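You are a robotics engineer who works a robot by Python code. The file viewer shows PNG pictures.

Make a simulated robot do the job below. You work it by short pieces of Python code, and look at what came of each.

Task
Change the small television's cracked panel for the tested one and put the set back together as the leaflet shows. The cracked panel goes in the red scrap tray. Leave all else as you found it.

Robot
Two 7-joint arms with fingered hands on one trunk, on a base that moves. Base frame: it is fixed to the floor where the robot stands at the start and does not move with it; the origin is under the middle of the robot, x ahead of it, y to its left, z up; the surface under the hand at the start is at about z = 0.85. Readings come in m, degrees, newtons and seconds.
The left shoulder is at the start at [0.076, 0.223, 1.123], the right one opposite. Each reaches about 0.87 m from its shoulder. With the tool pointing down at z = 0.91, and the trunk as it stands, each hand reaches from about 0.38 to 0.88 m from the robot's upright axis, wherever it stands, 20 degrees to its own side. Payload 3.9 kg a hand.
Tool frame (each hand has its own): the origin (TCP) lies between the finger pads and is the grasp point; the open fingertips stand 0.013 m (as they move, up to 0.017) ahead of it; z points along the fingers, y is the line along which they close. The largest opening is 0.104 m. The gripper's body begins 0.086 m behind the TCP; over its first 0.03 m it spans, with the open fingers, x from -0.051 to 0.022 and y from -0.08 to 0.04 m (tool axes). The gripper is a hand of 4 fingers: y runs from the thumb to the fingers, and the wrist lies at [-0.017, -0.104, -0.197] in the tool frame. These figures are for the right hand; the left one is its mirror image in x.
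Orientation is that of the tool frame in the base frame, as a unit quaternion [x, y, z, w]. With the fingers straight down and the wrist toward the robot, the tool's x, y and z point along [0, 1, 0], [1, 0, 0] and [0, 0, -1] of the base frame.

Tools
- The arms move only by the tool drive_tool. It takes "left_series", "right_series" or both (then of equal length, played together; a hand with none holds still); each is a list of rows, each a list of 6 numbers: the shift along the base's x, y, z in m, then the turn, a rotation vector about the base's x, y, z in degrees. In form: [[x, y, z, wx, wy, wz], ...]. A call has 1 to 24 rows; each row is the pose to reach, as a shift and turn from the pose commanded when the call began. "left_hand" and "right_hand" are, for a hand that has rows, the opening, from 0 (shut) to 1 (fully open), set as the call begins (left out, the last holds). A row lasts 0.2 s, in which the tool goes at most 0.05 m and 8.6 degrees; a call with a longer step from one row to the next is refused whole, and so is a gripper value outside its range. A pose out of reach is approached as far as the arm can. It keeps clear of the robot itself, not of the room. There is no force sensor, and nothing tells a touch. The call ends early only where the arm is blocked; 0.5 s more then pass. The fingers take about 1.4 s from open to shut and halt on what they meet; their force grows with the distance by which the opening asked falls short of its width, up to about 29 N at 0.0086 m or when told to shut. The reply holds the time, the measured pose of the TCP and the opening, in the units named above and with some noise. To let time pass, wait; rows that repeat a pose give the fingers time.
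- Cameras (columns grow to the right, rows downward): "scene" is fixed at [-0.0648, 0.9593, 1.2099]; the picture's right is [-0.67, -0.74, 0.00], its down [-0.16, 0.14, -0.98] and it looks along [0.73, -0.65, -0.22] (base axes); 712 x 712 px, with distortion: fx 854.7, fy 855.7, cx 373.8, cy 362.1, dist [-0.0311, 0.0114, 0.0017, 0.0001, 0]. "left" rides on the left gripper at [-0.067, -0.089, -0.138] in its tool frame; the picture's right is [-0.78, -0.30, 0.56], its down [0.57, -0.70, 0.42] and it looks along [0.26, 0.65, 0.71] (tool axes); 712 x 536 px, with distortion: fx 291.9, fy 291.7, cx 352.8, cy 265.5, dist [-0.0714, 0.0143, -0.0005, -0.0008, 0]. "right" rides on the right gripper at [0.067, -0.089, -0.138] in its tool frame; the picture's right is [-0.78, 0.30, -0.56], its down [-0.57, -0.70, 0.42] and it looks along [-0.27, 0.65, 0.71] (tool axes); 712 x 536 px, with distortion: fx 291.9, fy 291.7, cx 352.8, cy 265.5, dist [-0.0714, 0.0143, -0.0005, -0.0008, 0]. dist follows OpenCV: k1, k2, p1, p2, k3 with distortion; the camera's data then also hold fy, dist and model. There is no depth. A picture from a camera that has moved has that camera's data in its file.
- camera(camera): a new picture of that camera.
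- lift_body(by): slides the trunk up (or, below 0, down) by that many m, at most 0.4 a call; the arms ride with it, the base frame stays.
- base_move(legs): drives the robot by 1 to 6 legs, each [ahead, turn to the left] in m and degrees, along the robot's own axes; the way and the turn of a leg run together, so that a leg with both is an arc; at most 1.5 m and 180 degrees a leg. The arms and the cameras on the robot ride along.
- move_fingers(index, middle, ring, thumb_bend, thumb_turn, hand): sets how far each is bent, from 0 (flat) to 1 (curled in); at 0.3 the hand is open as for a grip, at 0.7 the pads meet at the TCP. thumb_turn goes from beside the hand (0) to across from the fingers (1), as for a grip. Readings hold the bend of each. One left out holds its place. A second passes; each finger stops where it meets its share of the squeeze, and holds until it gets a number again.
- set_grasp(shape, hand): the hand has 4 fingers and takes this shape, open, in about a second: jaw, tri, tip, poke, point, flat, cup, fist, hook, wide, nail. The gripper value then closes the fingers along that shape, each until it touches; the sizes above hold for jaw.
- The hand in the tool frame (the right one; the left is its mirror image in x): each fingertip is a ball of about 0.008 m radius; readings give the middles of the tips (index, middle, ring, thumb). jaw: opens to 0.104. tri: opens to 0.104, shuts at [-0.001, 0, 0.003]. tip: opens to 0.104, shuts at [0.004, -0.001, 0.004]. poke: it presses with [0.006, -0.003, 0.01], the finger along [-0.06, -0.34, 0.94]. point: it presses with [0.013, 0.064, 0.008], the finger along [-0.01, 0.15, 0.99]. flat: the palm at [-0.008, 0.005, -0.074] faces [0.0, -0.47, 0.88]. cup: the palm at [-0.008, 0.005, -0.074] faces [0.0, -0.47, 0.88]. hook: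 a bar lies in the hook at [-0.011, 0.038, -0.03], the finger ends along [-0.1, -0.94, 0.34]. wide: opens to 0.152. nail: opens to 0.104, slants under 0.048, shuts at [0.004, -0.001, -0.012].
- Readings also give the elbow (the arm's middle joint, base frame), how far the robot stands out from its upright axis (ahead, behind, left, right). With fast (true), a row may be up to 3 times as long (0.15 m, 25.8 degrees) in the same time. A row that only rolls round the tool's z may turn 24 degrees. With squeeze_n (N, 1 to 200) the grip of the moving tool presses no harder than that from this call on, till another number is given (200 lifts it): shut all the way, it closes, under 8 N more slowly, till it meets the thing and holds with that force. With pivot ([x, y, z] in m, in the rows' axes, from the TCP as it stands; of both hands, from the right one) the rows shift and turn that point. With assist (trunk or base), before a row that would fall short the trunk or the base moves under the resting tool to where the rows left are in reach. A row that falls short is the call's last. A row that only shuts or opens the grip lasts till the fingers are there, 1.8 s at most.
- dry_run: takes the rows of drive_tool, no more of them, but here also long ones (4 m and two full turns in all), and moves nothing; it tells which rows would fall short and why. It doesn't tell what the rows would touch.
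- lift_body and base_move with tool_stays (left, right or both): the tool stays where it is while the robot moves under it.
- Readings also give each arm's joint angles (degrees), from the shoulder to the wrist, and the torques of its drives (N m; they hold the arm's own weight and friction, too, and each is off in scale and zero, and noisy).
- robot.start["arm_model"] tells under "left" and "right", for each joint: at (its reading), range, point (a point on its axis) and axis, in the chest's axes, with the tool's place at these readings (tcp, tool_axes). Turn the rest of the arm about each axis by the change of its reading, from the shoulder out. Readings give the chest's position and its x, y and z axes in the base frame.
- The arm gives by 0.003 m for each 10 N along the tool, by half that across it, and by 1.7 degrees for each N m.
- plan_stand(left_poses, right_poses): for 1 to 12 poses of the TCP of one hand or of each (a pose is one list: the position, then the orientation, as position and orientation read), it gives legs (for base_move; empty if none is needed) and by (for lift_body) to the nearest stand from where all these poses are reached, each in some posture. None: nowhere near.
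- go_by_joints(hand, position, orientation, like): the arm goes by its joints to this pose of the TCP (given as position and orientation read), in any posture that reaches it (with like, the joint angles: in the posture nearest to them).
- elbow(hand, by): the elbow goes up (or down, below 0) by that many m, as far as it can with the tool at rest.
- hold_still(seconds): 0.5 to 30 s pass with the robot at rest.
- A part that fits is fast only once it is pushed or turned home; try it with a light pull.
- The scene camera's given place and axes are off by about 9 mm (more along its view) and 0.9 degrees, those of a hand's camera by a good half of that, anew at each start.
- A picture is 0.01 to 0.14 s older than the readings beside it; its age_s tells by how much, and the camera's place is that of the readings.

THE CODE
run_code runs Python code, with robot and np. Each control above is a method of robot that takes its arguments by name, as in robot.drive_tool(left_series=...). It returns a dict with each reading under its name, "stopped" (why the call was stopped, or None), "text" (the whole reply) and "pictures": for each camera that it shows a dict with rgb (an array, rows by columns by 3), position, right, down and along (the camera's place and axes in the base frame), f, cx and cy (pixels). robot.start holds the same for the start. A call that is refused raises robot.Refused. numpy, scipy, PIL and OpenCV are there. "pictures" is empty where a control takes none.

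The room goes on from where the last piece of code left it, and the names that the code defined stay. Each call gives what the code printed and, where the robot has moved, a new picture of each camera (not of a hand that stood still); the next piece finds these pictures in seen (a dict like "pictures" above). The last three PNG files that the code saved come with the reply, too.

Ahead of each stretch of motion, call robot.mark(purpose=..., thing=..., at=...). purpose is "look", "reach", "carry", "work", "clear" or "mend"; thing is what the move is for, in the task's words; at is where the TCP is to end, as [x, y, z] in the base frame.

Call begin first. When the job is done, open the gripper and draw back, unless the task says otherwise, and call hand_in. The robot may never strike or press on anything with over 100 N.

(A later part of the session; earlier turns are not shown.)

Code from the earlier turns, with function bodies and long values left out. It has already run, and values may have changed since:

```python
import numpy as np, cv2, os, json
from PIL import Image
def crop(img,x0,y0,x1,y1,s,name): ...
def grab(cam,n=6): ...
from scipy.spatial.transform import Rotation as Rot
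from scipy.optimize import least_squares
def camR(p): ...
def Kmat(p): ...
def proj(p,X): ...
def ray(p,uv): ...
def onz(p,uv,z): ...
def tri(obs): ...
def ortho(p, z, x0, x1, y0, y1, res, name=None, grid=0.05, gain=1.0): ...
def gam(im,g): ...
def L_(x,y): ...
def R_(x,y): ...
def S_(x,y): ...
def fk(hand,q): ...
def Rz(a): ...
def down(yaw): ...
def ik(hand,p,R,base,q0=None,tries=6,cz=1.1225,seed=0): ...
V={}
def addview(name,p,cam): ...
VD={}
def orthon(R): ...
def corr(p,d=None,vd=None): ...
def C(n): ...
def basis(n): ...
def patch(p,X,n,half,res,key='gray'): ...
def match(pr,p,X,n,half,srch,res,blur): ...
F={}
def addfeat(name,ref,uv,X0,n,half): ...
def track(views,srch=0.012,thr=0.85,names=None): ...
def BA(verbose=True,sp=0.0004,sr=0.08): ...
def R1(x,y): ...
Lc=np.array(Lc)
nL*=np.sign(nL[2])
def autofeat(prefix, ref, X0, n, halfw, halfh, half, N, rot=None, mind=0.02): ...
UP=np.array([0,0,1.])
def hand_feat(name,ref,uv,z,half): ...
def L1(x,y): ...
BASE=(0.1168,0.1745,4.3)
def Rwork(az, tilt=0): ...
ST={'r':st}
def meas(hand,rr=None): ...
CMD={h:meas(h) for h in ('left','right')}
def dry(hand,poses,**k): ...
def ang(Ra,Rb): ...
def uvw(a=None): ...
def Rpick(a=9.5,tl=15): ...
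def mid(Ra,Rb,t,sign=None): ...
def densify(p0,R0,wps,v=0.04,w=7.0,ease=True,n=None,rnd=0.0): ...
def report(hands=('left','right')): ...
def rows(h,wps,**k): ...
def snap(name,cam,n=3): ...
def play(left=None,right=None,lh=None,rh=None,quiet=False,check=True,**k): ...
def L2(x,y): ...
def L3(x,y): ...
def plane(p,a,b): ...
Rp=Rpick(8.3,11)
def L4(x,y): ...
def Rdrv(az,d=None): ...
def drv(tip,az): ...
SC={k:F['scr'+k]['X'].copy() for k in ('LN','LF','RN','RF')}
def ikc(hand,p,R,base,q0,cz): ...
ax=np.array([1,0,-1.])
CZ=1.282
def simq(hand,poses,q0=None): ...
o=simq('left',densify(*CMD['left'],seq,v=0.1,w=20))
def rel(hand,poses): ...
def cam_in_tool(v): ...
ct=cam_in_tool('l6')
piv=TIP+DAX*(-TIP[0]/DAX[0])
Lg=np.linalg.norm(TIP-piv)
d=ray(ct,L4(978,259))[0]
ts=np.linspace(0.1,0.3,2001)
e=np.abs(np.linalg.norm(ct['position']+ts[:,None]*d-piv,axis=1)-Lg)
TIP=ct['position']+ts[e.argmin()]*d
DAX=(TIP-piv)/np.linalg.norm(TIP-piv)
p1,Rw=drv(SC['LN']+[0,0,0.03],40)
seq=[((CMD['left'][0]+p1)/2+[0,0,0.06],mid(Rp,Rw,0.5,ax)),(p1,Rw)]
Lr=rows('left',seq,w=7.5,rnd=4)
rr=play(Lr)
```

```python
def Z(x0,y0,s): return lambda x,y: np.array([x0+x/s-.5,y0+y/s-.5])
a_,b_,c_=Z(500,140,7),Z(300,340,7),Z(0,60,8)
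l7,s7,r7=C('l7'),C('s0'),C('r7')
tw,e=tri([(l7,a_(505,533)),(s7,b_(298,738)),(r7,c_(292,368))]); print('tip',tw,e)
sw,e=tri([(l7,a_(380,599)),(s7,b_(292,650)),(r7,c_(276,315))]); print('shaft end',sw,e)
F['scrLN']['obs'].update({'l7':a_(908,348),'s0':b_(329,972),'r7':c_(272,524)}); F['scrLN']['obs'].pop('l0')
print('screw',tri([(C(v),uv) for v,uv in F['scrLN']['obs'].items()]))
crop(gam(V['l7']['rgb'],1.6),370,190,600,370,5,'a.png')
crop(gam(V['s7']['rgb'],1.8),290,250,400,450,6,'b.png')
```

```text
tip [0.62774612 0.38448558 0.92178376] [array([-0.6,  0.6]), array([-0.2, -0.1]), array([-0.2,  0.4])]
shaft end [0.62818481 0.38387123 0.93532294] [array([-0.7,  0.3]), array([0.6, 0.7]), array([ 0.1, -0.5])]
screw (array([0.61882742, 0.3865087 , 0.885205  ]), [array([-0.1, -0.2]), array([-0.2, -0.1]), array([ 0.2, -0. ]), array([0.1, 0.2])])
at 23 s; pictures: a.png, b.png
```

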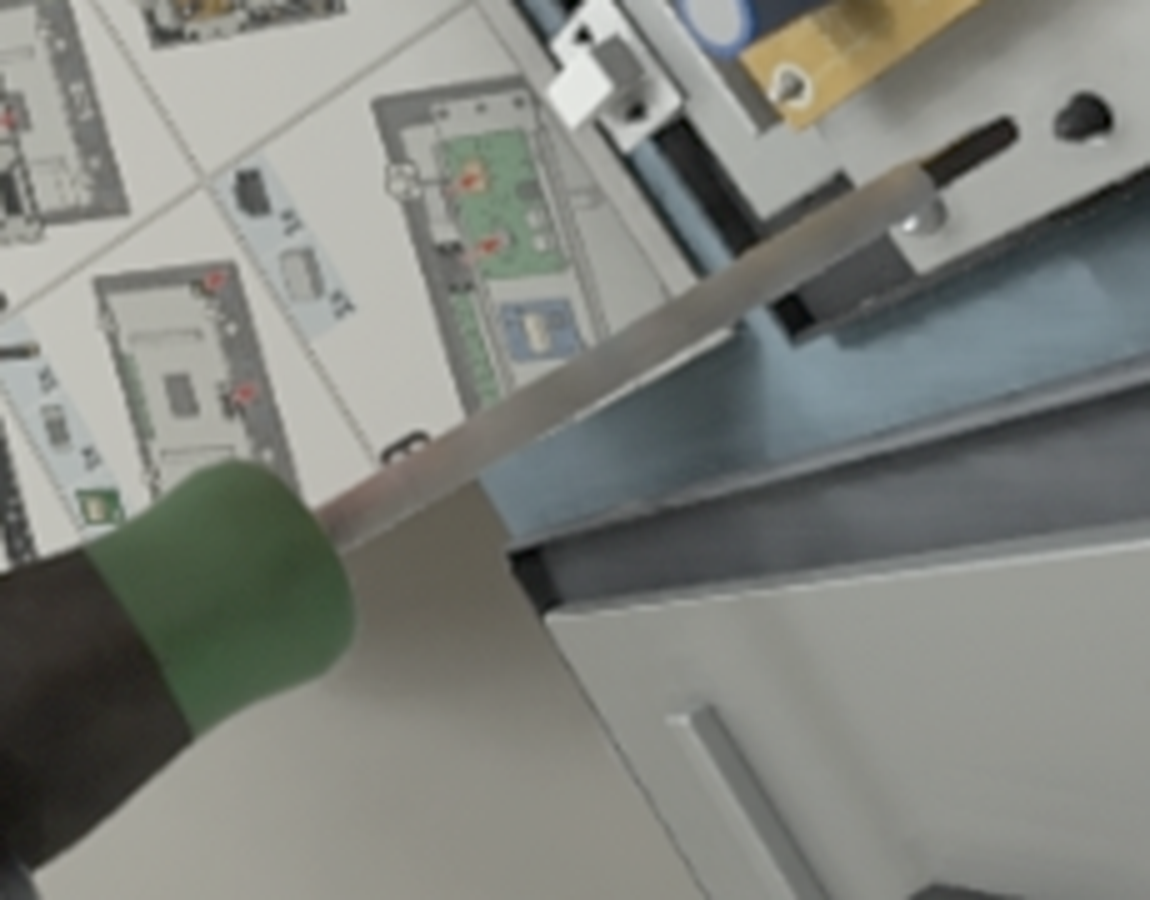

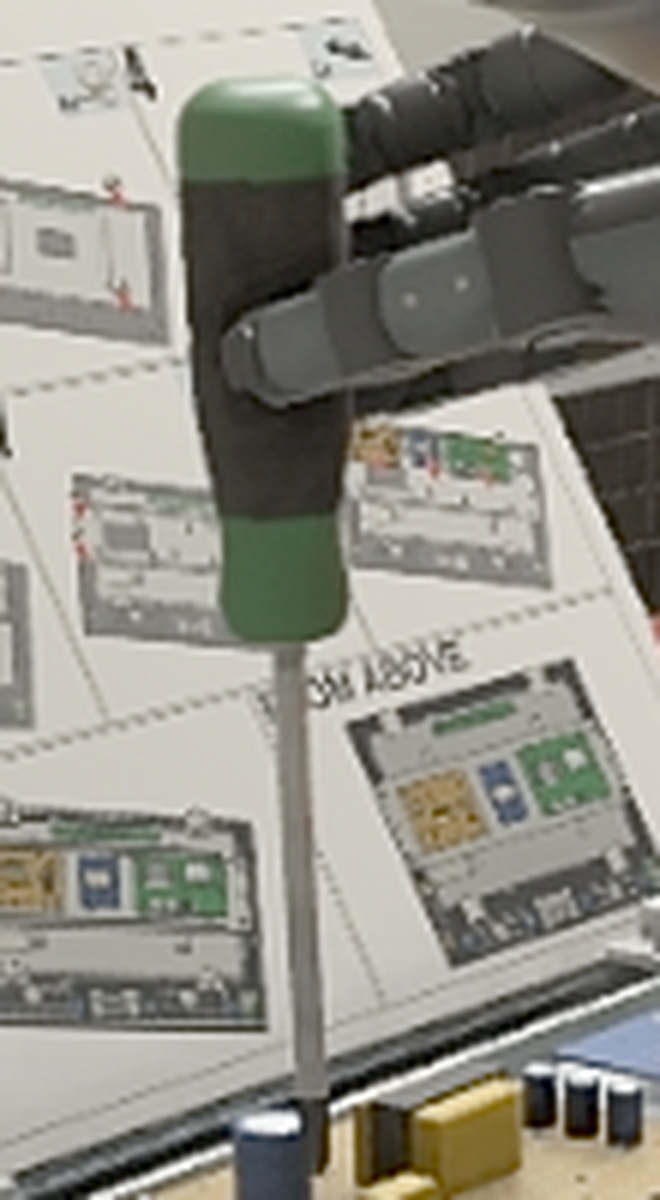

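```python
a2,b2=Z(370,190,5),Z(290,250,6)
def plane_pts(p,uvs):
    d=ray(p,uvs); n=np.linalg.svd(d)[2][2]; return n,n@p['position']
n1,c1=plane_pts(l7,[a2(140,641),a2(328,532),a2(600,370),a2(918,181),a2(1007,132)])
n2,c2=plane_pts(s7,[b2(262,180),b2(280,518),b2(288,650),b2(312,1090),b_(298,738)])
dw=np.cross(n1,n2); dw/=np.linalg.norm(dw); dw*=-np.sign(dw[2]); print('axis',dw,np.degrees(np.arccos(-dw[2])))
def onaxis(p,uv,X0,dw):
    d=ray(p,uv)[0]; t=np.linalg.lstsq(np.c_[dw,-d],p['position']-X0,rcond=None)[0]; return X0+dw*t[0]
X0=np.r_[np.linalg.solve([n1[:2],n2[:2]],[c1-n1[2]*0.922,c2-n2[2]*0.922]),0.922]
print(X0,onaxis(l7,a_(505,533),X0,dw),onaxis(s7,b_(298,738),X0,dw),'band',onaxis(l7,a2(140,641),X0,dw),onaxis(s7,b2(280,515),X0,dw))
# true hand pose for this view: reading plus the view's small correction
def tcp_true(v):
    a=corr(V[v]); b=C(v); dR=camR(b).T@camR(a); pt,Rt=V[v]['tcp']; return b['position']+dR@(pt-a['position']),dR@Rt
pt,Rt=tcp_true('l7'); print(pt,V['l7']['tcp'][0])
tw=(onaxis(l7,a_(505,533),X0,dw)+onaxis(s7,b_(298,738),X0,dw))/2
TIP=Rt.T@(tw-pt); DAX=Rt.T@dw; print(TIP,DAX,TIP+DAX*(-TIP[0]/DAX[0]))
BA(False)
SC={k:F['scr'+k]['X'].copy() for k in ('LN','LF','RN','RF')}; print(SC)
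print(dry('left',[drv(SC['LN']+[0,0,0.01],a) for a in range(25,-91,-10)]))
```

```text
axis [-0.02181185 -0.01940699 -0.99957372] 1.67302724981241
[0.62790253 0.38398178 0.922     ] [0.62788417 0.38396545 0.92115869] [0.62789234 0.38397271 0.92153277] band [0.63062467 0.3864038  1.04674793] [0.63061949 0.38639918 1.04651026]
[0.62581494 0.38157264 1.0778637 ] [0.6257 0.3821 1.0773]
[-0.14547512  0.0161291   0.05554058] [-0.94499887  0.10894296  0.30839676] [ 0.         -0.00064181  0.00806533]
{'LN': array([0.61888318, 0.38646297, 0.88523321]), 'LF': array([0.69766256, 0.40076321, 0.88493577]), 'RN': array([0.68882865, 0.00126164, 0.88331153]), 'RF': array([0.76663784, 0.01584084, 0.88431538])}
every row is in reach
left fingertips at the last pose, as now bent (base frame): [[0.6, 0.393, 1.04], [0.597, 0.386, 1.059], [0.6, 0.384, 1.079], [0.639, 0.393, 1.052]]
at 23 s; pictures: scene
```

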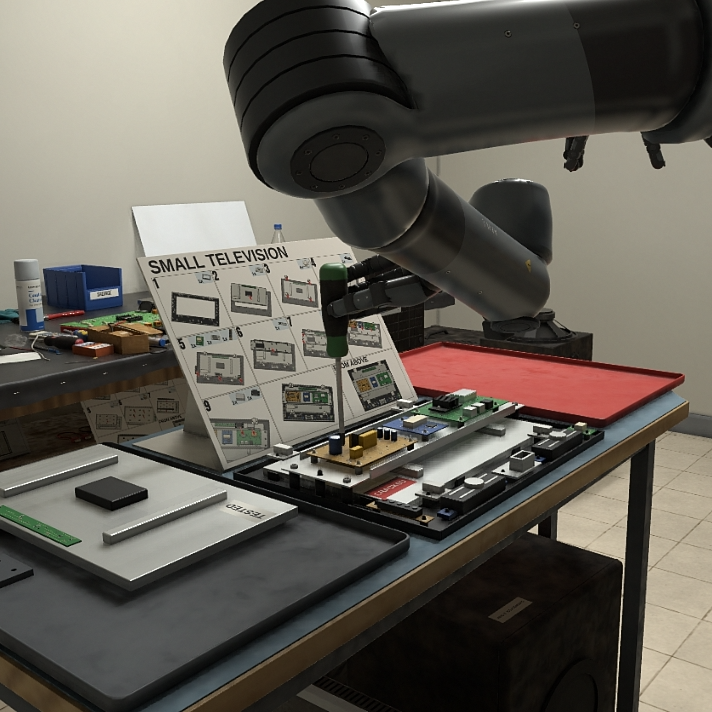

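```python
OFF=np.zeros(3)   # commanded minus wanted tip place (tracking offset)
def tip_cmd(): p,R=CMD['left']; return p+R@TIP
def tip_meas(): p,R=meas('left'); return p+R@TIP
def az_of(R):
    z=R[:,2]; return np.degrees(np.arctan2(z[1],z[0]))
def drv_az(R):
    zt=np.array([0,0,1.]); h=zt-DAX*(zt@DAX); z=R@h; return np.degrees(np.arctan2(z[1],z[0]))
def tiprows(wps,v=0.04,w=8.0,ease=True,rnd=0.0,n=None):
    """way points (tip xyz, az[, v[, w]]): the tip runs straight, the driver stays upright"""
    p0,R0=CMD['left']; a0=drv_az(R0); out=[]; full=[]; a=a0
    for wp in wps:
        k=max(1,int(np.ceil(abs(wp[1]-a)/60))); pa=np.array(full[-1][0]) if full else p0+R0@TIP
        for i in range(1,k+1): full.append((pa+(np.array(wp[0],float)-pa)*i/k,Rdrv(a+(wp[1]-a)*i/k))+tuple(wp[2:]))
        a=wp[1]
    return [(p-R@TIP,R) for p,R in densify(p0+R0@TIP,R0,full,v=v,w=w,ease=ease,rnd=rnd,n=n)]
def pose_fix(v,srch=0.004):
    """track the fixed features in view v and fit only that view's small pose correction"""
    cnt=track([v],srch,0.85)[v]; ks=[k for k,f in F.items() if v in f['obs'] and len(f['obs'])>2]
    if len(ks)<4: VD[v]=np.zeros(6); return 0,None
    X=np.array([F[k]['X'] for k in ks]); uv=np.array([F[k]['obs'][v] for k in ks]); sig=np.r_[[0.0005]*3,[np.radians(0.1)]*3]
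    s_=least_squares(lambda d:np.r_[((proj(corr(V[v],None,d),X)-uv)/0.2).ravel(),d/sig],np.zeros(6),loss='soft_l1',x_scale=sig); VD[v]=s_.x
    return len(ks),np.median(np.abs(s_.fun[:-6]))*0.2
def zoom(v,cx,cy,hw,hh,s,marks=(),g=1.4,cam=None):
    im=V[v]['rgb']; x0,y0=int(round(cx-hw)),int(round(cy-hh))
    M=np.float32([[s,0,(0.5-x0)*s-0.5],[0,s,(0.5-y0)*s-0.5]])
    out=gam(cv2.warpAffine(im,M,(int(2*hw*s),int(2*hh*s)),flags=cv2.INTER_LANCZOS4),g).copy()
    for uv,col in marks:
        q=((np.array(uv)-[x0,y0]+.5)*s).astype(int); cv2.drawMarker(out,(int(q[0]),int(q[1])),col,0,9,1)
    cv2.putText(out,'%s x0=%d y0=%d s=%g'%(v,x0,y0,s),(4,14),0,0.5,(255,255,0),1)
    return out
def side(*ims,name='a.png'):
    h=max(i.shape[0] for i in ims); Image.fromarray(np.hstack([np.pad(i,((0,h-i.shape[0]),(0,4),(0,0))) for i in ims])).save(name)
NV=[10]
def lookdrv(X,scene=True,right=False,name='a.png',s=11,hw=30):
    NV[0]+=1; v='l%d'%NV[0]; snap(v,'left'); print(v,'fix',pose_fix(v)); pt,Rt=tcp_true(v); tw=pt+Rt@TIP
    print('tip-target mm',np.round((tw-X)*1e3,1),'by reading',np.round((tip_meas()-X)*1e3,1),'cmd',np.round((tip_cmd()-X)*1e3,1),'lean deg',np.round(np.degrees((Rt@DAX)[:2]),1))
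    ims=[]
    vs=[v]
    if scene: snap('s%d'%NV[0],'scene'); vs.append('s%d'%NV[0])
    if right: snap('r%d'%NV[0],'right'); pose_fix('r%d'%NV[0]); vs.append('r%d'%NV[0])
    for w_ in vs:
        p=C(w_); c=proj(p,(tw+X)/2); k=1 if w_==v else 0.7
        ims.append(zoom(w_,c[0],c[1],hw*k,hw*k,s/k,[(proj(p,tw),(255,0,0)),(proj(p,tw-Rt@DAX*0.0137),(255,0,0)),(proj(p,X),(0,255,0))]))
    side(*ims,name=name); return tw
X=SC['LN']
robot.mark(purpose="reach",thing="near left chassis screw",at=list(np.round(drv(X,-65)[0],3)))
rr=play(tiprows([(X+[0,0,0.012],-40),(X+[0,0,0.004],-65)]))
tw=lookdrv(X)
```

```text
left p [0.617  0.3933 1.0451] err mm [ 1.9  0.1 -0.5] deg [-0.28  0.06 -0.3 ] w 0.0215 q [98.3, 65.3, -129.8, 79.5, -163.9, -82.4, 148.9] tq [16.12, 2.92, 6.1, -2.94, 0.82, -0.65, 0.08]
t 26.5 stopped None chest [0.1171, 0.1732, 1.2821]
l11 fix (0, None)
tip-target mm [ 1.7 -0.7  3.5] by reading [ 1.7 -0.7  3.5] cmd [0. 0. 4.] lean deg [-0.1 -0.3]
at 27 s; pictures: scene, left, a.png
```

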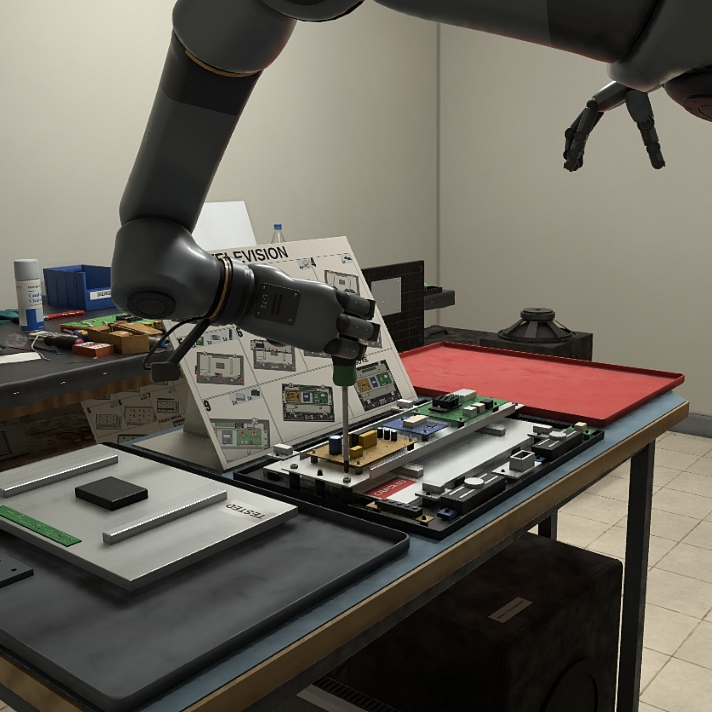

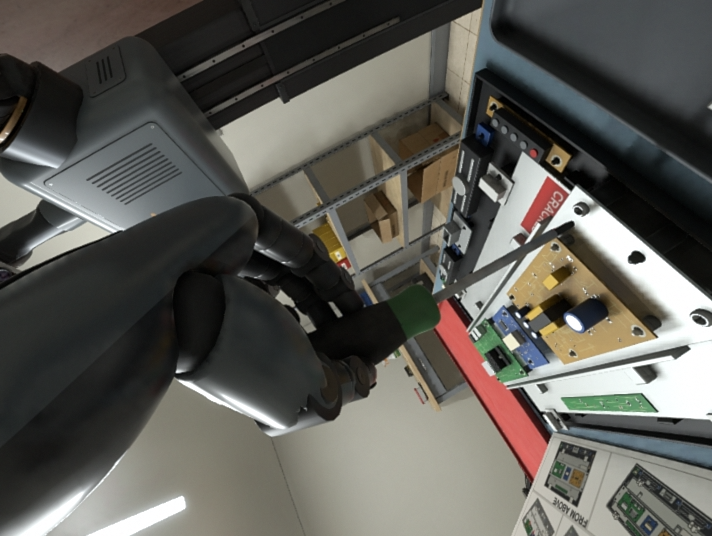

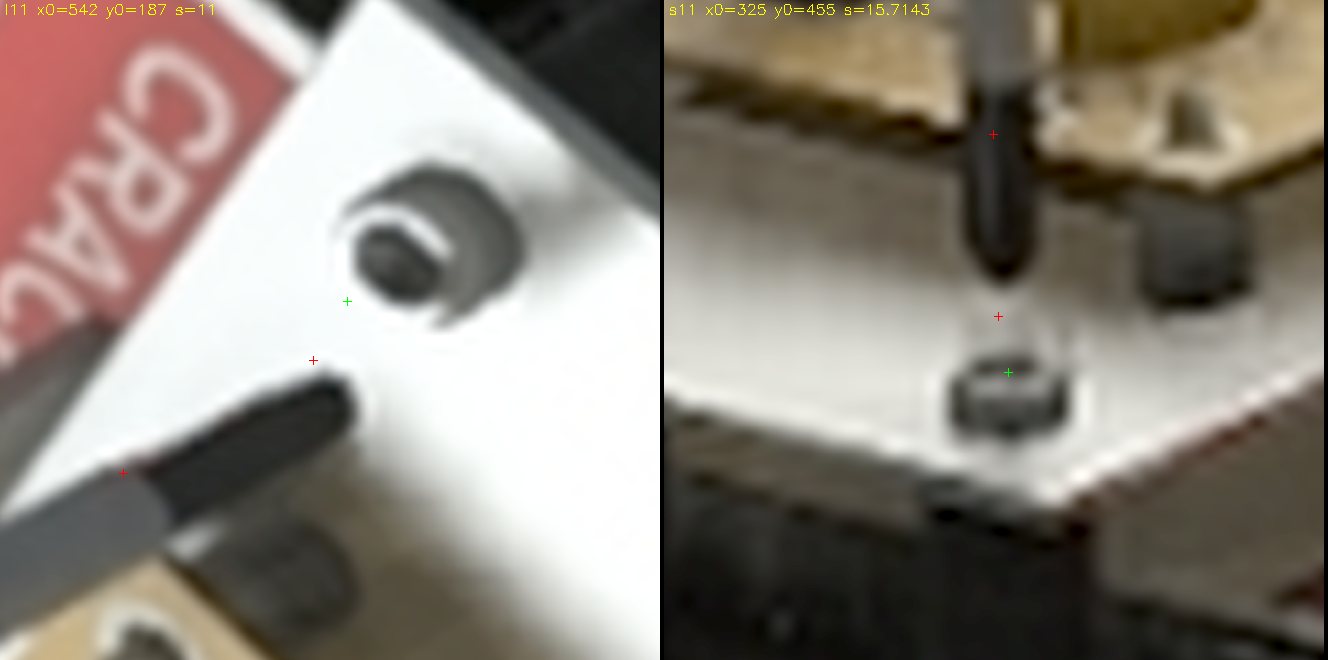

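```python
autofeat('pw','l7',np.array([0.667,0.315,0.895]),UP,0.058,0.042,0.006,30,mind=0.008)
autofeat('cg','r1',np.array([0.778,0.225,0.865]),UP,0.07,0.005,0.009,8,mind=0.014)
autofeat('cl','l7',np.array([0.597,0.34,0.865]),UP,0.03,0.008,0.007,6,mind=0.009)
q=Z(542,187,11); F['scrLN']['obs']['l11']=q(398,262)
allv=['s0','l0','r0','l1','r1','r2','l7','r7','l11']
new=[k for k in F if k[:2] in('pw','cg','cl')]
for it in range(3):
    print(track(allv,0.004,0.85,new),track(['l11'],0.012 if it==0 else 0.005,0.8)); BA(it==2,sp=0.001,sr=0.15)
print([(k,np.round(F[k]['X'],4).tolist(),np.round(proj(C('l11'),F[k]['X'])-F[k]['obs']['l11'],1).tolist()) for k in F if 'l11' in F[k]['obs']])
```

```text
{'s0': 6, 'l0': 23, 'r0': 11, 'l1': 18, 'r1': 10, 'r2': 7, 'l7': 0, 'r7': 15, 'l11': 3} {'l11': 40}
{'s0': 7, 'l0': 26, 'r0': 10, 'l1': 21, 'r1': 13, 'r2': 8, 'l7': 0, 'r7': 15, 'l11': 14} {'l11': 35}
{'s0': 8, 'l0': 26, 'r0': 11, 'l1': 21, 'r1': 13, 'r2': 8, 'l7': 0, 'r7': 16, 'l11': 14} {'l11': 34}
scene [ -1.9  -6.2 -16.6] [ 0.15 -0.1  -0.79] sd [1.4 1.5 1.5] [0.08 0.09 0.1 ]
left [ 2.2 -5.4 14.5] [ 0.04 -0.49  0.05] sd [0.9 0.6 0.7] [0.1  0.08 0.09]
right [-0.1 -0.3  9.7] [0.45 0.48 0.18] sd [1.2 1.2 1.2] [0.11 0.11 0.12]
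s0 86 med px 0.06 
l0 110 med px 0.07 (array([-0.6,  0.2,  0.2]), array([ 0.03, -0.03,  0.07]))
r0 60 med px 0.07 (array([ 0.4,  0.2, -1.1]), array([-0.06,  0.09,  0.02]))
l1 67 med px 0.08 (array([0.6, 0.7, 0.5]), array([-0.01, -0.  , -0.02]))
r1 73 med px 0.06 (array([ 0.5,  0.1, -0.2]), array([0.02, 0.04, 0.03]))
l2 13 med px 0.10 (array([-0.3,  0.5,  0.2]), array([ 0.  , -0.02, -0.13]))
r2 59 med px 0.07 (array([0.5, 0. , 0.5]), array([ 0.06, -0.04, -0.02]))
l3 6 med px 0.16 (array([-0. ,  0.4, -0.3]), array([ 0.04, -0.01, -0.03]))
l4 6 med px 0.14 (array([ 0.4, -0.7, -0.4]), array([-0.04,  0.  , -0.01]))
l6 12 med px 0.11 (array([ 0.6, -1.4,  0.2]), array([-0.13, -0.  ,  0.11]))
l7 75 med px 0.09 (array([-0.3, -0.5, -0.6]), array([ 0.02, -0.02,  0.07]))
r7 89 med px 0.07 (array([-1.4, -0.4,  1.3]), array([ 0.04, -0.03, -0.01]))
l11 35 med px 0.25 (array([-0.2,  0.5,  1.2]), array([ 0.09,  0.  , -0.06]))
[('scrLN', [0.6192, 0.387, 0.8846], [0.1, 0.0]), ('lf1', [0.8945, 0.1452, 0.9201], [0.0, 0.0]), ('lf2', [0.9085, 0.0599, 0.9205], [-0.0, -0.1]), ('lf3', [0.8782, 0.1981, 0.9072], [-0.0, 0.2]), ('lf32', [0.9088, 0.1002, 0.932], [0.0, -0.1]), ('lf40', [0.8894, 0.0988, 0.8985], [0.0, -0.0]), ('lf42', [0.9234, 0.0551, 0.9441], [0.0, -0.1]), ('lf44', [0.8711, 0.1264, 0.8752], [0.0, 0.0]), ('lf46', [0.8956, 0.0699, 0.901], [-0.1, -0.1]), ('lf54', [0.8532, 0.2526, 0.8796], [0.0, 0.3]), ('mb2', [0.7278, 0.0501, 0.9041], [0.2, -0.2]), ('mb3', [0.6741, 0.095, 0.9031], [0.1, 0.4]), ('mb4', [0.6707, 0.1155, 0.9029], [0.2, 0.6]), ('mb5', [0.7214, 0.0792, 0.9042], [-0.5, -0.1]), ('mb6', [0.7434, 0.0546, 0.9044], [0.0, 0.0]), ('mb9', [0.7376, 0.0813, 0.9042], [0.2, 0.4]), ('mb12', [0.6871, 0.071, 0.9016], [0.7, -0.2]), ('pw0', [0.6647, 0.2713, 0.9042], [0.0, 0.2]), ('pw4', [0.6499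, 0.3419, 0.9037], [1.7, 1.4]), ('pw6', [0.6874, 0.3213, 0.8915], [-0.3, 0.6]), ('pw8', [0.6281, 0.362, 0.8923], [0.1, -0.3]), ('pw9', [0.6837, 0.35, 0.9027], [0.1, -0.3]), ('pw19', [0.6391, 0.2724, 0.8953], [1.9, 2.3]), ('pw20', [0.6443, 0.3595, 0.8935], [-1.8, -1.1]), ('pw23', [0.6508, 0.3416, 0.8944], [-0.0, 0.1]), ('pw24', [0.6903, 0.369, 0.8929], [0.0, 0.3]), ('pw26', [0.6741, 0.3646, 0.893], [-1.6, -1.8]), ('pw27', [0.6809, 0.3715, 0.8926], [-0.0, -0.4]), ('cg0', [0.7686, 0.2886, 0.8642], [-0.2, 0.0]), ('cg1', [0.787, 0.1924, 0.8659], [0.1, -0.3]), ('cg2', [0.7809, 0.2262, 0.8659], [-0.0, -0.1]), ('cg3', [0.774, 0.2666, 0.8667], [-0.0, 0.0]), ('cg4', [0.7886, 0.1723, 0.8651], [-0.2, -0.1]), ('cg5', [0.7801, 0.2057, 0.8643], [-0.0, -0.0]), ('cg6', [0.7695, 0.2461, 0.866], [-0.2, -0.1])]
at 27 s; pictures: none, as the robot has not moved
```

```python
snap('r11','right')
pt,Rt=meas('left'); c=proj(C('r11'),pt); print(c)
side(zoom('l11',340,310,110,130,4,g=2.2),zoom('l4',340,310,110,130,4,g=2.2),name='a.png')
side(zoom('s11',310,340,80,90,5,g=2.2),zoom('s0',410,110,100,110,4,g=2.0),name='b.png')
Image.fromarray(V['r11']['rgb']).save('c.png')
tw,e=tri([(C('l11'),q(338,397)),(C('s0'),Z(325,455,15.7143)(1001-664,275))]); print(tw,e, tcp_true('l11')[1].T@(tw-tcp_true('l11')[0]),TIP)
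```

```text
[-13.78084447   6.59698961]
[0.62365238 0.38393029 0.89012255] [array([ 0.5, -0.2]), array([ 0.1, -0.2])] [-0.14451064  0.01366023  0.05676246] [-0.14547512  0.0161291   0.05554058]
at 27 s; pictures: a.png, b.png, c.png
```

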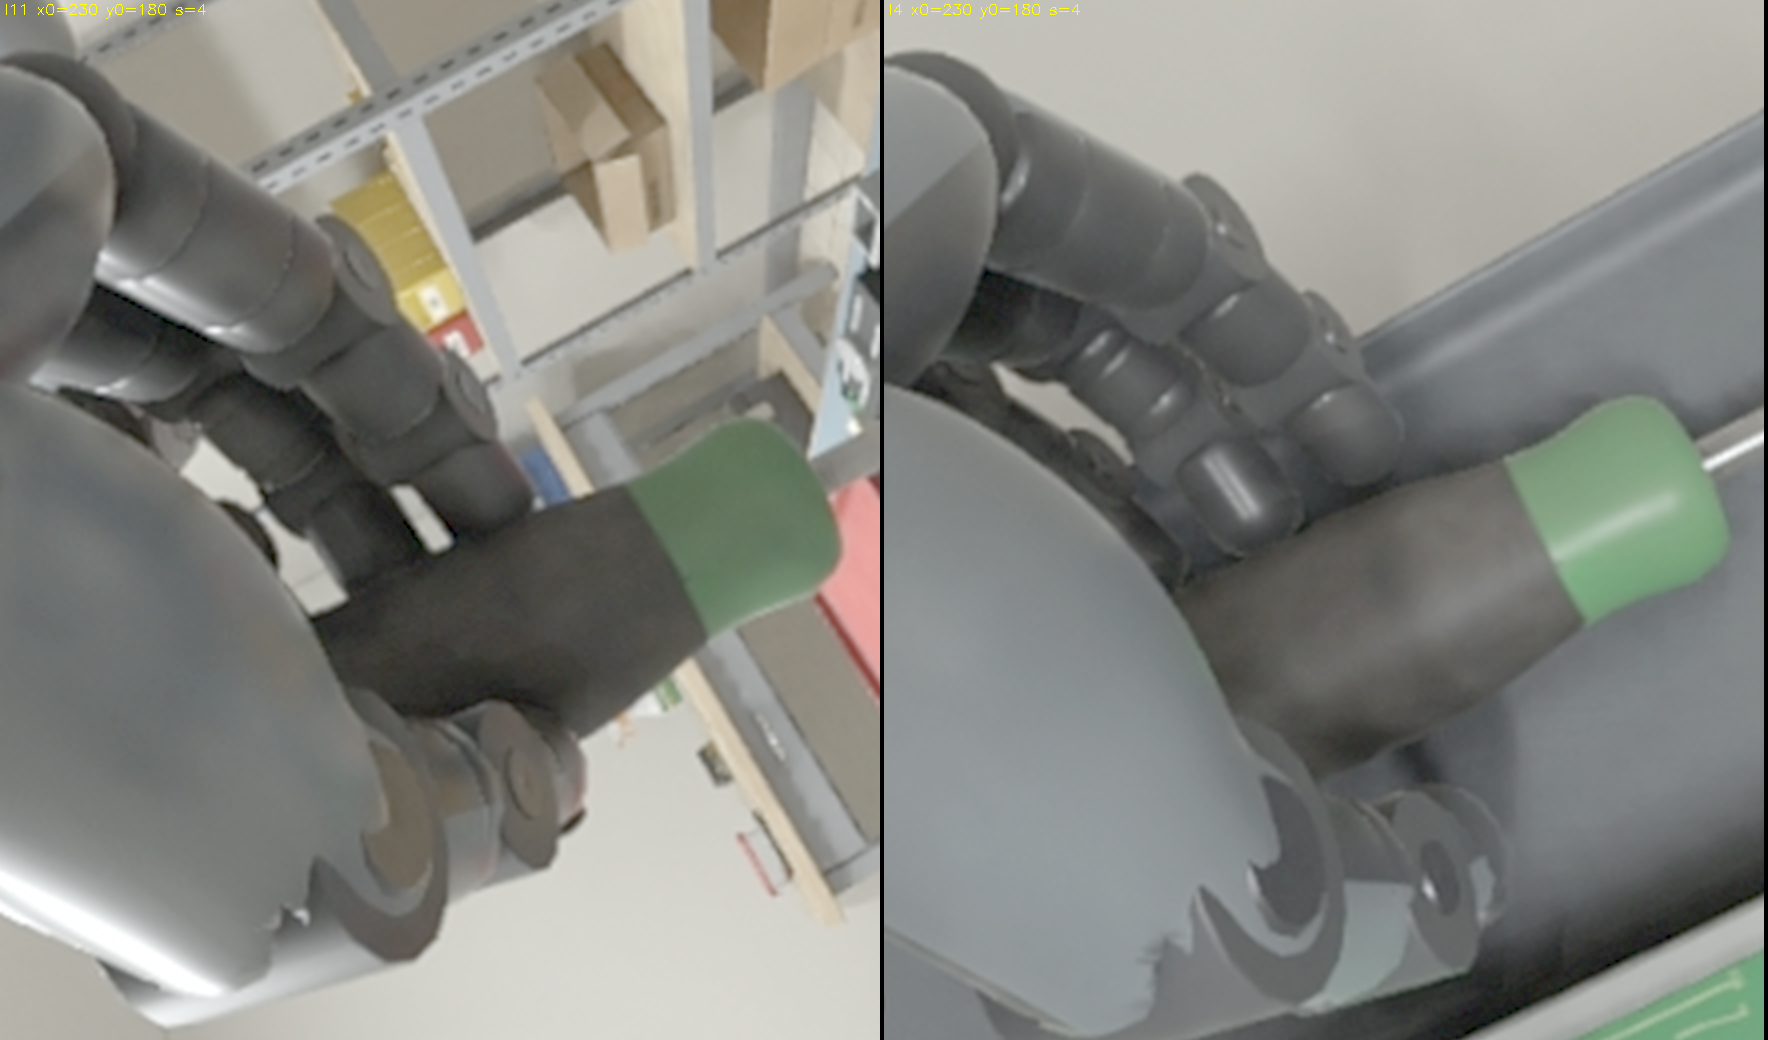

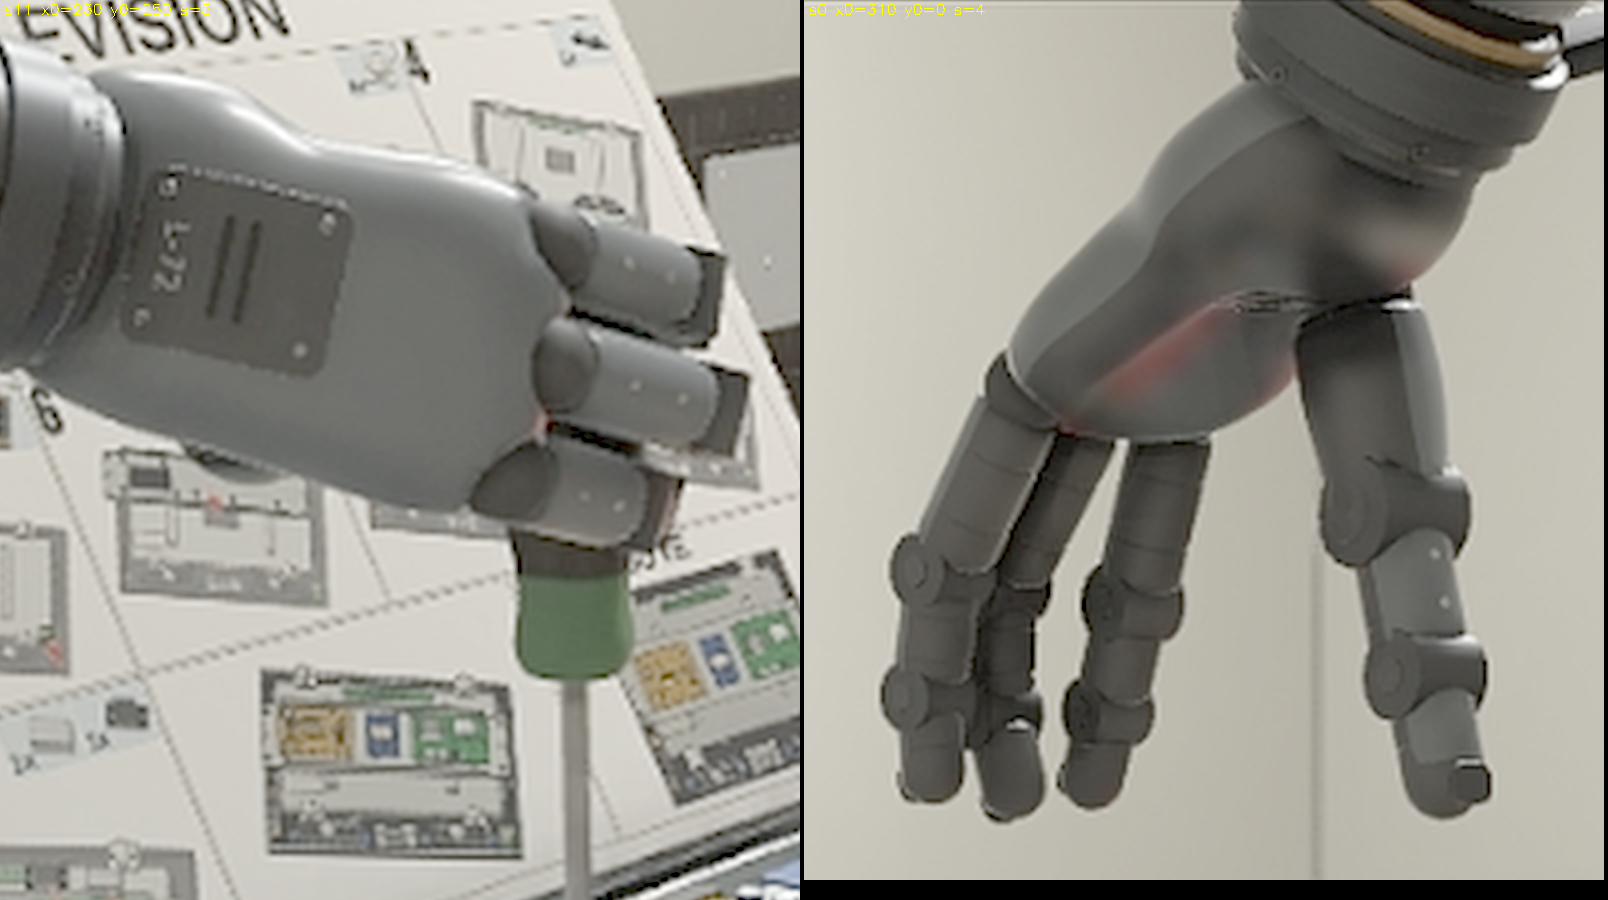

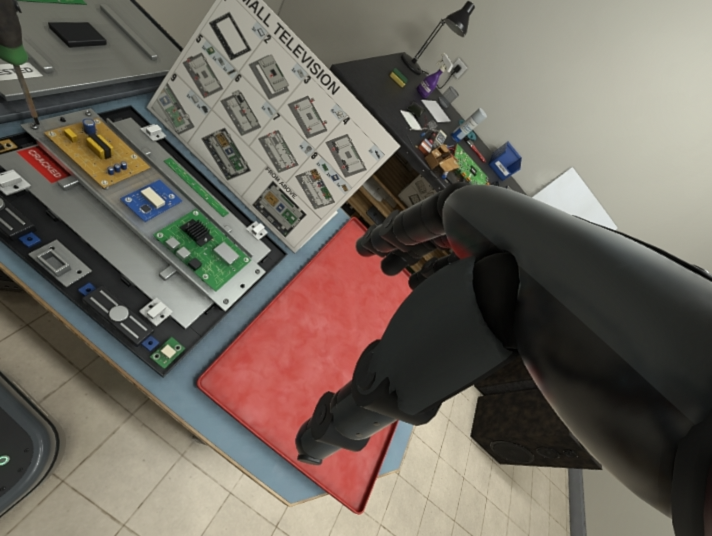

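```python
def neck(v):
    im=V[v]['f32'][270:350,375:455]; im=cv2.resize(im,None,fx=4,fy=4,interpolation=cv2.INTER_CUBIC)
    g=(im[...,1]-(im[...,0]+im[...,2])/2)/(im.sum(-1)/3+8); thr=np.percentile(g,85)*0.5; m=(g>thr).astype(np.uint8)
    n,lab,stt,cen=cv2.connectedComponentsWithStats(m); i=1+stt[1:,4].argmax(); return np.round((cen[i]+.5)/4-.5+[375,270],2),stt[i,4]/16
for v in ('l5','l6','l7','l11'): print(v,neck(v))
pose_fix('r11'); print(np.round(VD['r11'][:3]*1e3,1))
c=proj(C('r11'),tw)
side(zoom('r11',c[0],c[1],22,22,14,[(c,(255,0,0))]),*[zoom(v,565,222,22,22,7) for v in('l5','l6','l7','l11')],name='a.png')
tw7,e=tri([(C('l7'),a_(505,533)),(C('s0'),b_(298,738)),(C('r7'),c_(292,368))]); pt,Rt=tcp_true('l7'); print(e,Rt.T@(tw7-pt))
```

```text
l5 (array([415.15, 307.64]), np.float64(1983.4375))
l6 (array([415.33, 309.07]), np.float64(1892.5625))
l7 (array([415.  , 307.46]), np.float64(1840.875))
l11 (array([414.3 , 309.98]), np.float64(1796.625))
[-1.4 -0.2  1.6]
[array([-0.5,  0.5]), array([-0.1, -0. ]), array([-0.1,  0.3])] [-0.14476024  0.01614797  0.05728928]
at 27 s; pictures: a.png
```

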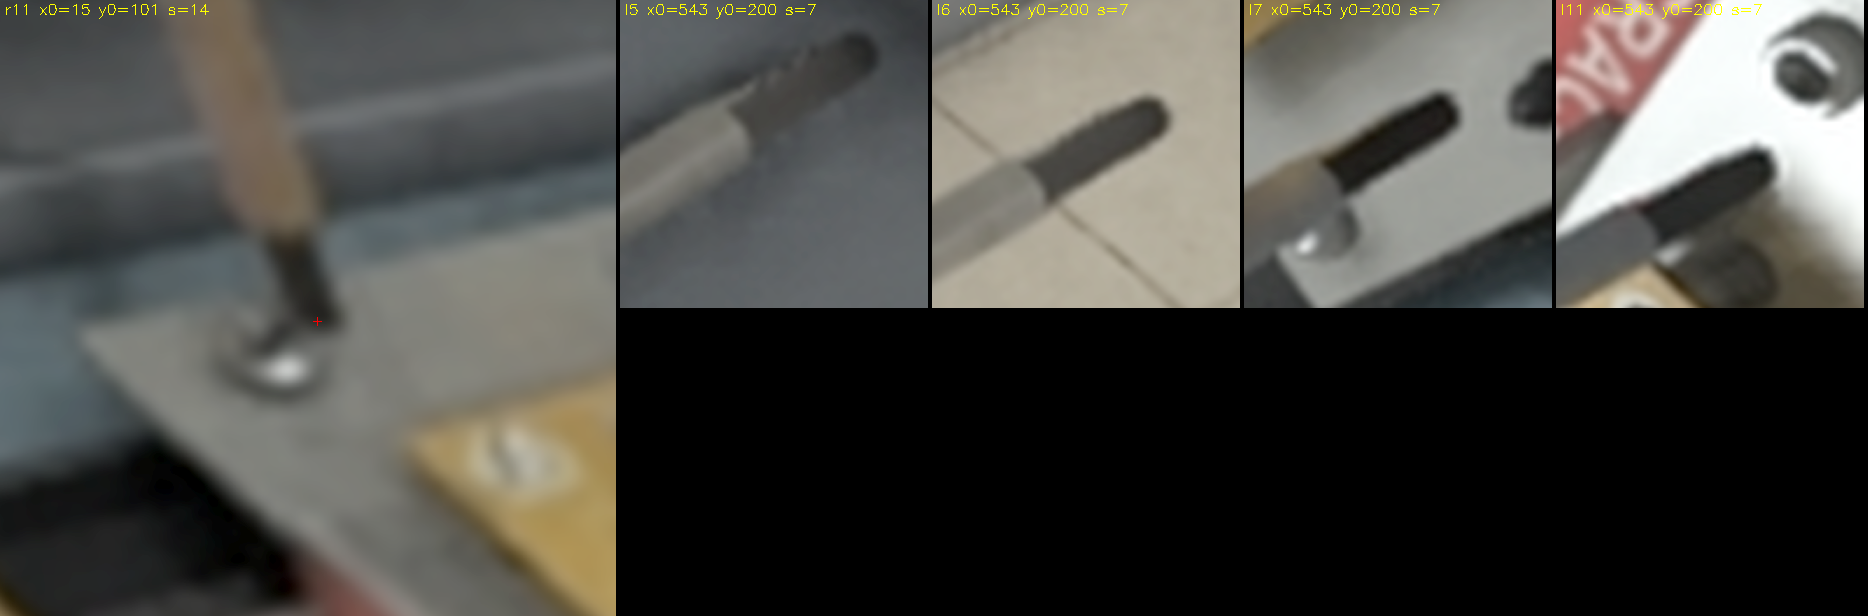

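```python
qs=Z(325,455,15.7143); qr=Z(15,101,14)
tw,e=tri([(C('l11'),q(338,397)),(C('s0'),qs(1001-664,272)),(C('r11'),qr(322,318))]); print(tw,e)
xs,e=tri([(C('l11'),q(398,262)),(C('s0'),qs(1009-664,375)),(C('l7'),a_(908,348))]); print(xs,e,F['scrLN']['X'])
pt,Rt=tcp_true('l11'); piv=TIP+DAX*(-TIP[0]/DAX[0]); TIP=Rt.T@(tw-pt)
ct=cam_in_tool('l11'); nb,cb=plane_pts(ct,[q(338,397),(414.3,310.0)])
piv=piv+np.array([0,0,0.0012]); piv=piv+np.array([0,1,0])*(cb-nb@piv)/nb[1]
DAX=(TIP-piv)/np.linalg.norm(TIP-piv); print(TIP,DAX,piv)
X=SC['LN']=xs
OFF=tip_cmd()-tw; print('cmd minus true',OFF, 'az',drv_az(CMD['left'][1]))
rr=play(tiprows([(X+OFF+[0,0,0.002],-62)],n=2))
tw=lookdrv(X,right=True,hw=22,s=10)
```

```text
[0.62382136 0.38397045 0.89031183] [array([0.5, 0.1]), array([ 0. , -0.2]), array([-0.2,  0.1])]
[0.61927339 0.38706711 0.88448163] [array([ 0.4, -0. ]), array([ 0.1, -0.2]), array([0.2, 0. ])] [0.61923536 0.38702196 0.8846069 ]
[-0.14434011  0.01346972  0.05673763] [-0.94662946  0.08343151  0.3113388 ] [0.         0.00074825 0.00926533]
cmd minus true [-1.99373400e-03  2.12180598e-03 -8.54767532e-05] az -65.4792467716419
left p [0.6139 0.3982 1.0423] err mm [0.1 0.9 0.5] deg [0.18 0.04 0.  ] w 0.0215 q [98.5, 67.0, -130.7, 81.5, -162.4, -79.7, 149.8] tq [16.21, 3.42, 5.96, -2.74, 0.8, -0.67, 0.09]
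t 27.2 stopped None chest [0.1169, 0.1734, 1.2821]
l12 fix (31, np.float64(0.1826174564053531))
tip-target mm [-3.   3.7  2. ] by reading [-2.   3.5  2.4] cmd [-2.   2.1  1.9] lean deg [-0.1  0.2]
at 27 s; pictures: scene, left, a.png
```

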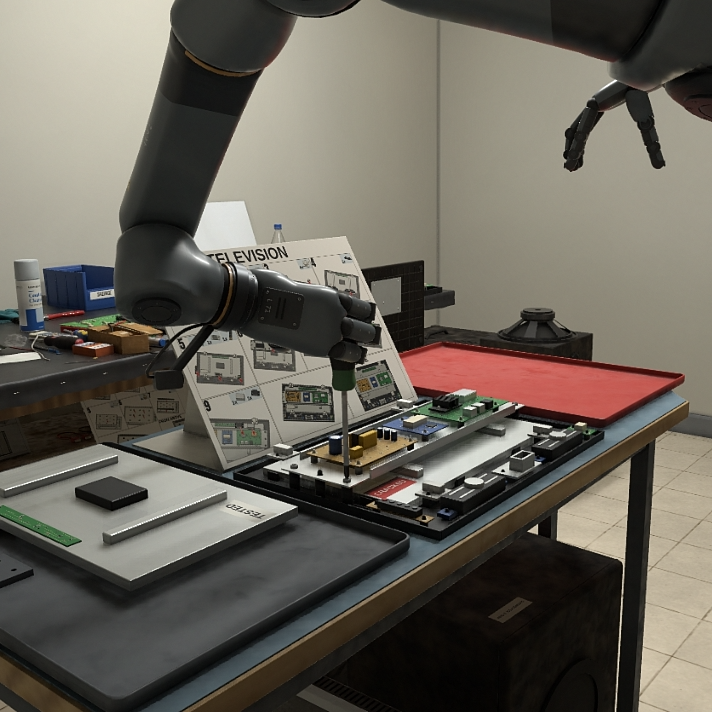

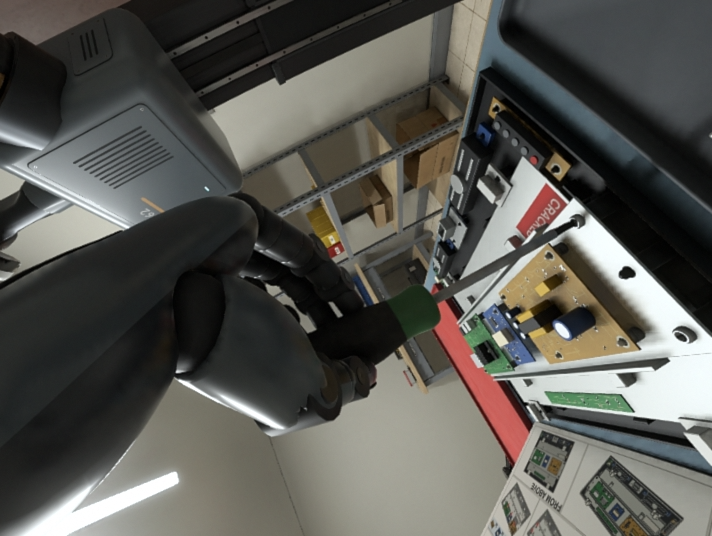

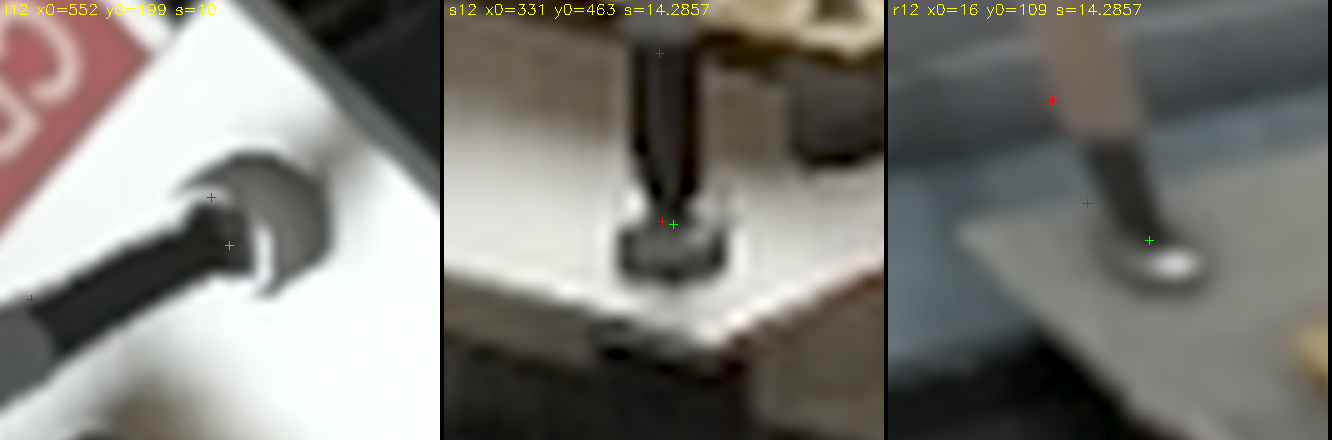

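```python
robot.mark(purpose="work",thing="near left chassis screw",at=list(np.round(drv(X,-60)[0],3)))
rr=play(tiprows([(X+[0,0,-0.003],-60)],n=2))
tw=lookdrv(X,right=True,hw=22,s=10); print(neck('l%d'%NV[0]),rr['left_fingertips'])
```

```text
left p [0.6156 0.3954 1.04  ] err mm [0.1 0.4 3.1] deg [ 0.03 -0.05  0.09] w 0.0213 q [98.2, 67.6, -130.8, 82.6, -161.3, -77.8, 149.5] tq [13.78, 2.62, 4.06, -2.44, 0.02, 0.2, 0.14]
t 28.1 stopped None chest [0.1153, 0.1734, 1.2823]
l13 fix (34, np.float64(0.1196572571384138))
tip-target mm [-0.5 -0.8 -0.2] by reading [0.2 0.4 0.1] cmd [ 0.  0. -3.] lean deg [0.1 0.1]
(array([413.59, 310.23]), np.float64(1802.25)) [[-0.0082, 0.0185, 0.004], [0.0111, 0.02, 0.004], [0.0313, 0.0154, -0.0001], [0.0008, -0.0208, 0.0021]]
at 28 s; pictures: scene, a.png
```

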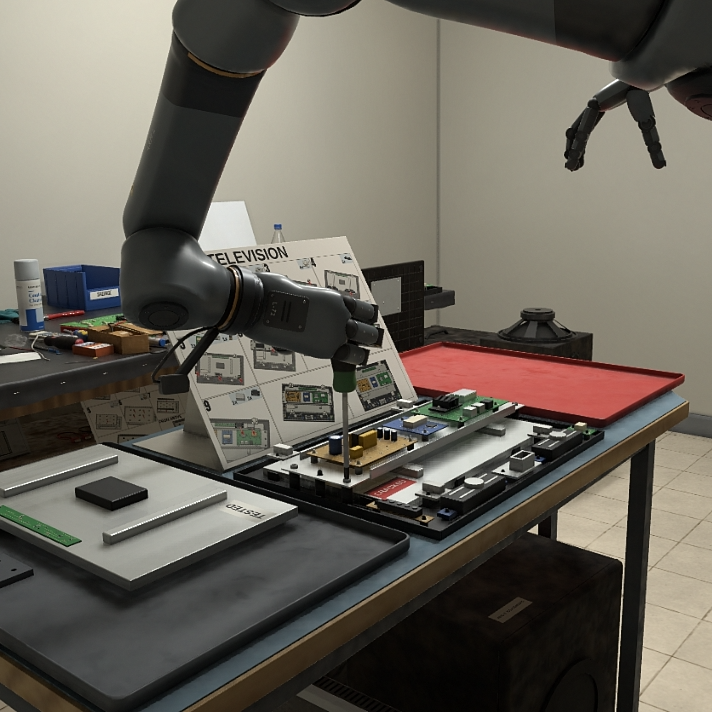

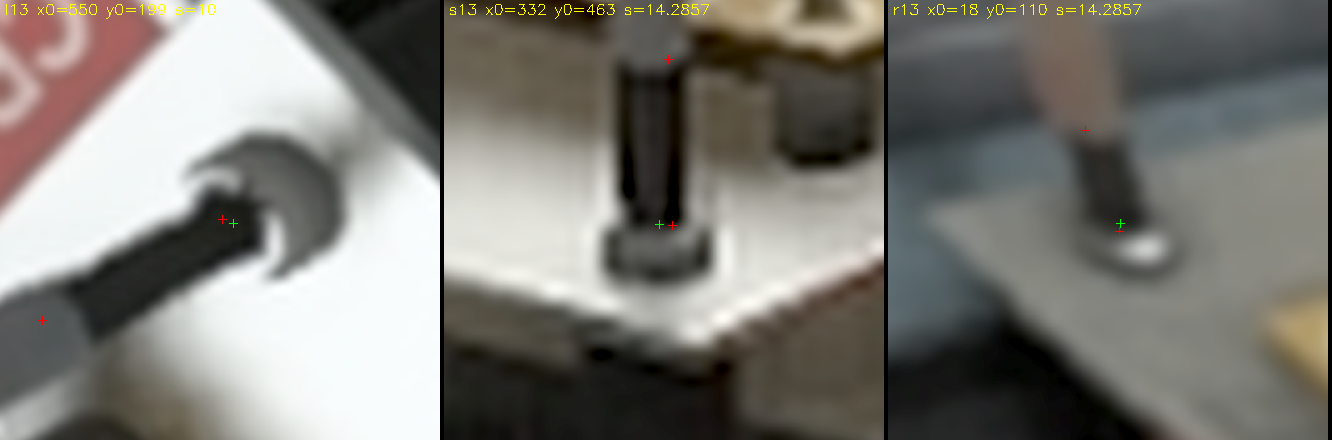

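```python
rr=play(tiprows([(X+[0,0,-0.0025],-30)],w=6))
tw=lookdrv(X,right=True,hw=22,s=10); print(neck('l%d'%NV[0]),rr['left_fingertips'])
```

```text
left p [0.612  0.3924 1.0389] err mm [-0.   0.3  1.5] deg [-0.   -0.02 -0.04] w 0.0213 q [103.4, 84.0, -135.2, 106.3, -147.6, -46.3, 144.4] tq [10.35, 0.99, 4.88, -1.37, 0.39, -0.07, 0.12]
t 29.7 stopped None chest [0.1152, 0.1736, 1.2823]
l14 fix (70, np.float64(0.05201322247833673))
tip-target mm [-1.   0.8 -1. ] by reading [ 0.   0.3 -1. ] cmd [ 0.   0.  -2.5] lean deg [-0.1  0. ]
(array([413.63, 310.36]), np.float64(1764.25)) [[-0.0082, 0.0185, 0.004], [0.0111, 0.02, 0.004], [0.0314, 0.0143, -0.0001], [0.0008, -0.0208, 0.0021]]
at 30 s; pictures: scene, left, a.png
```

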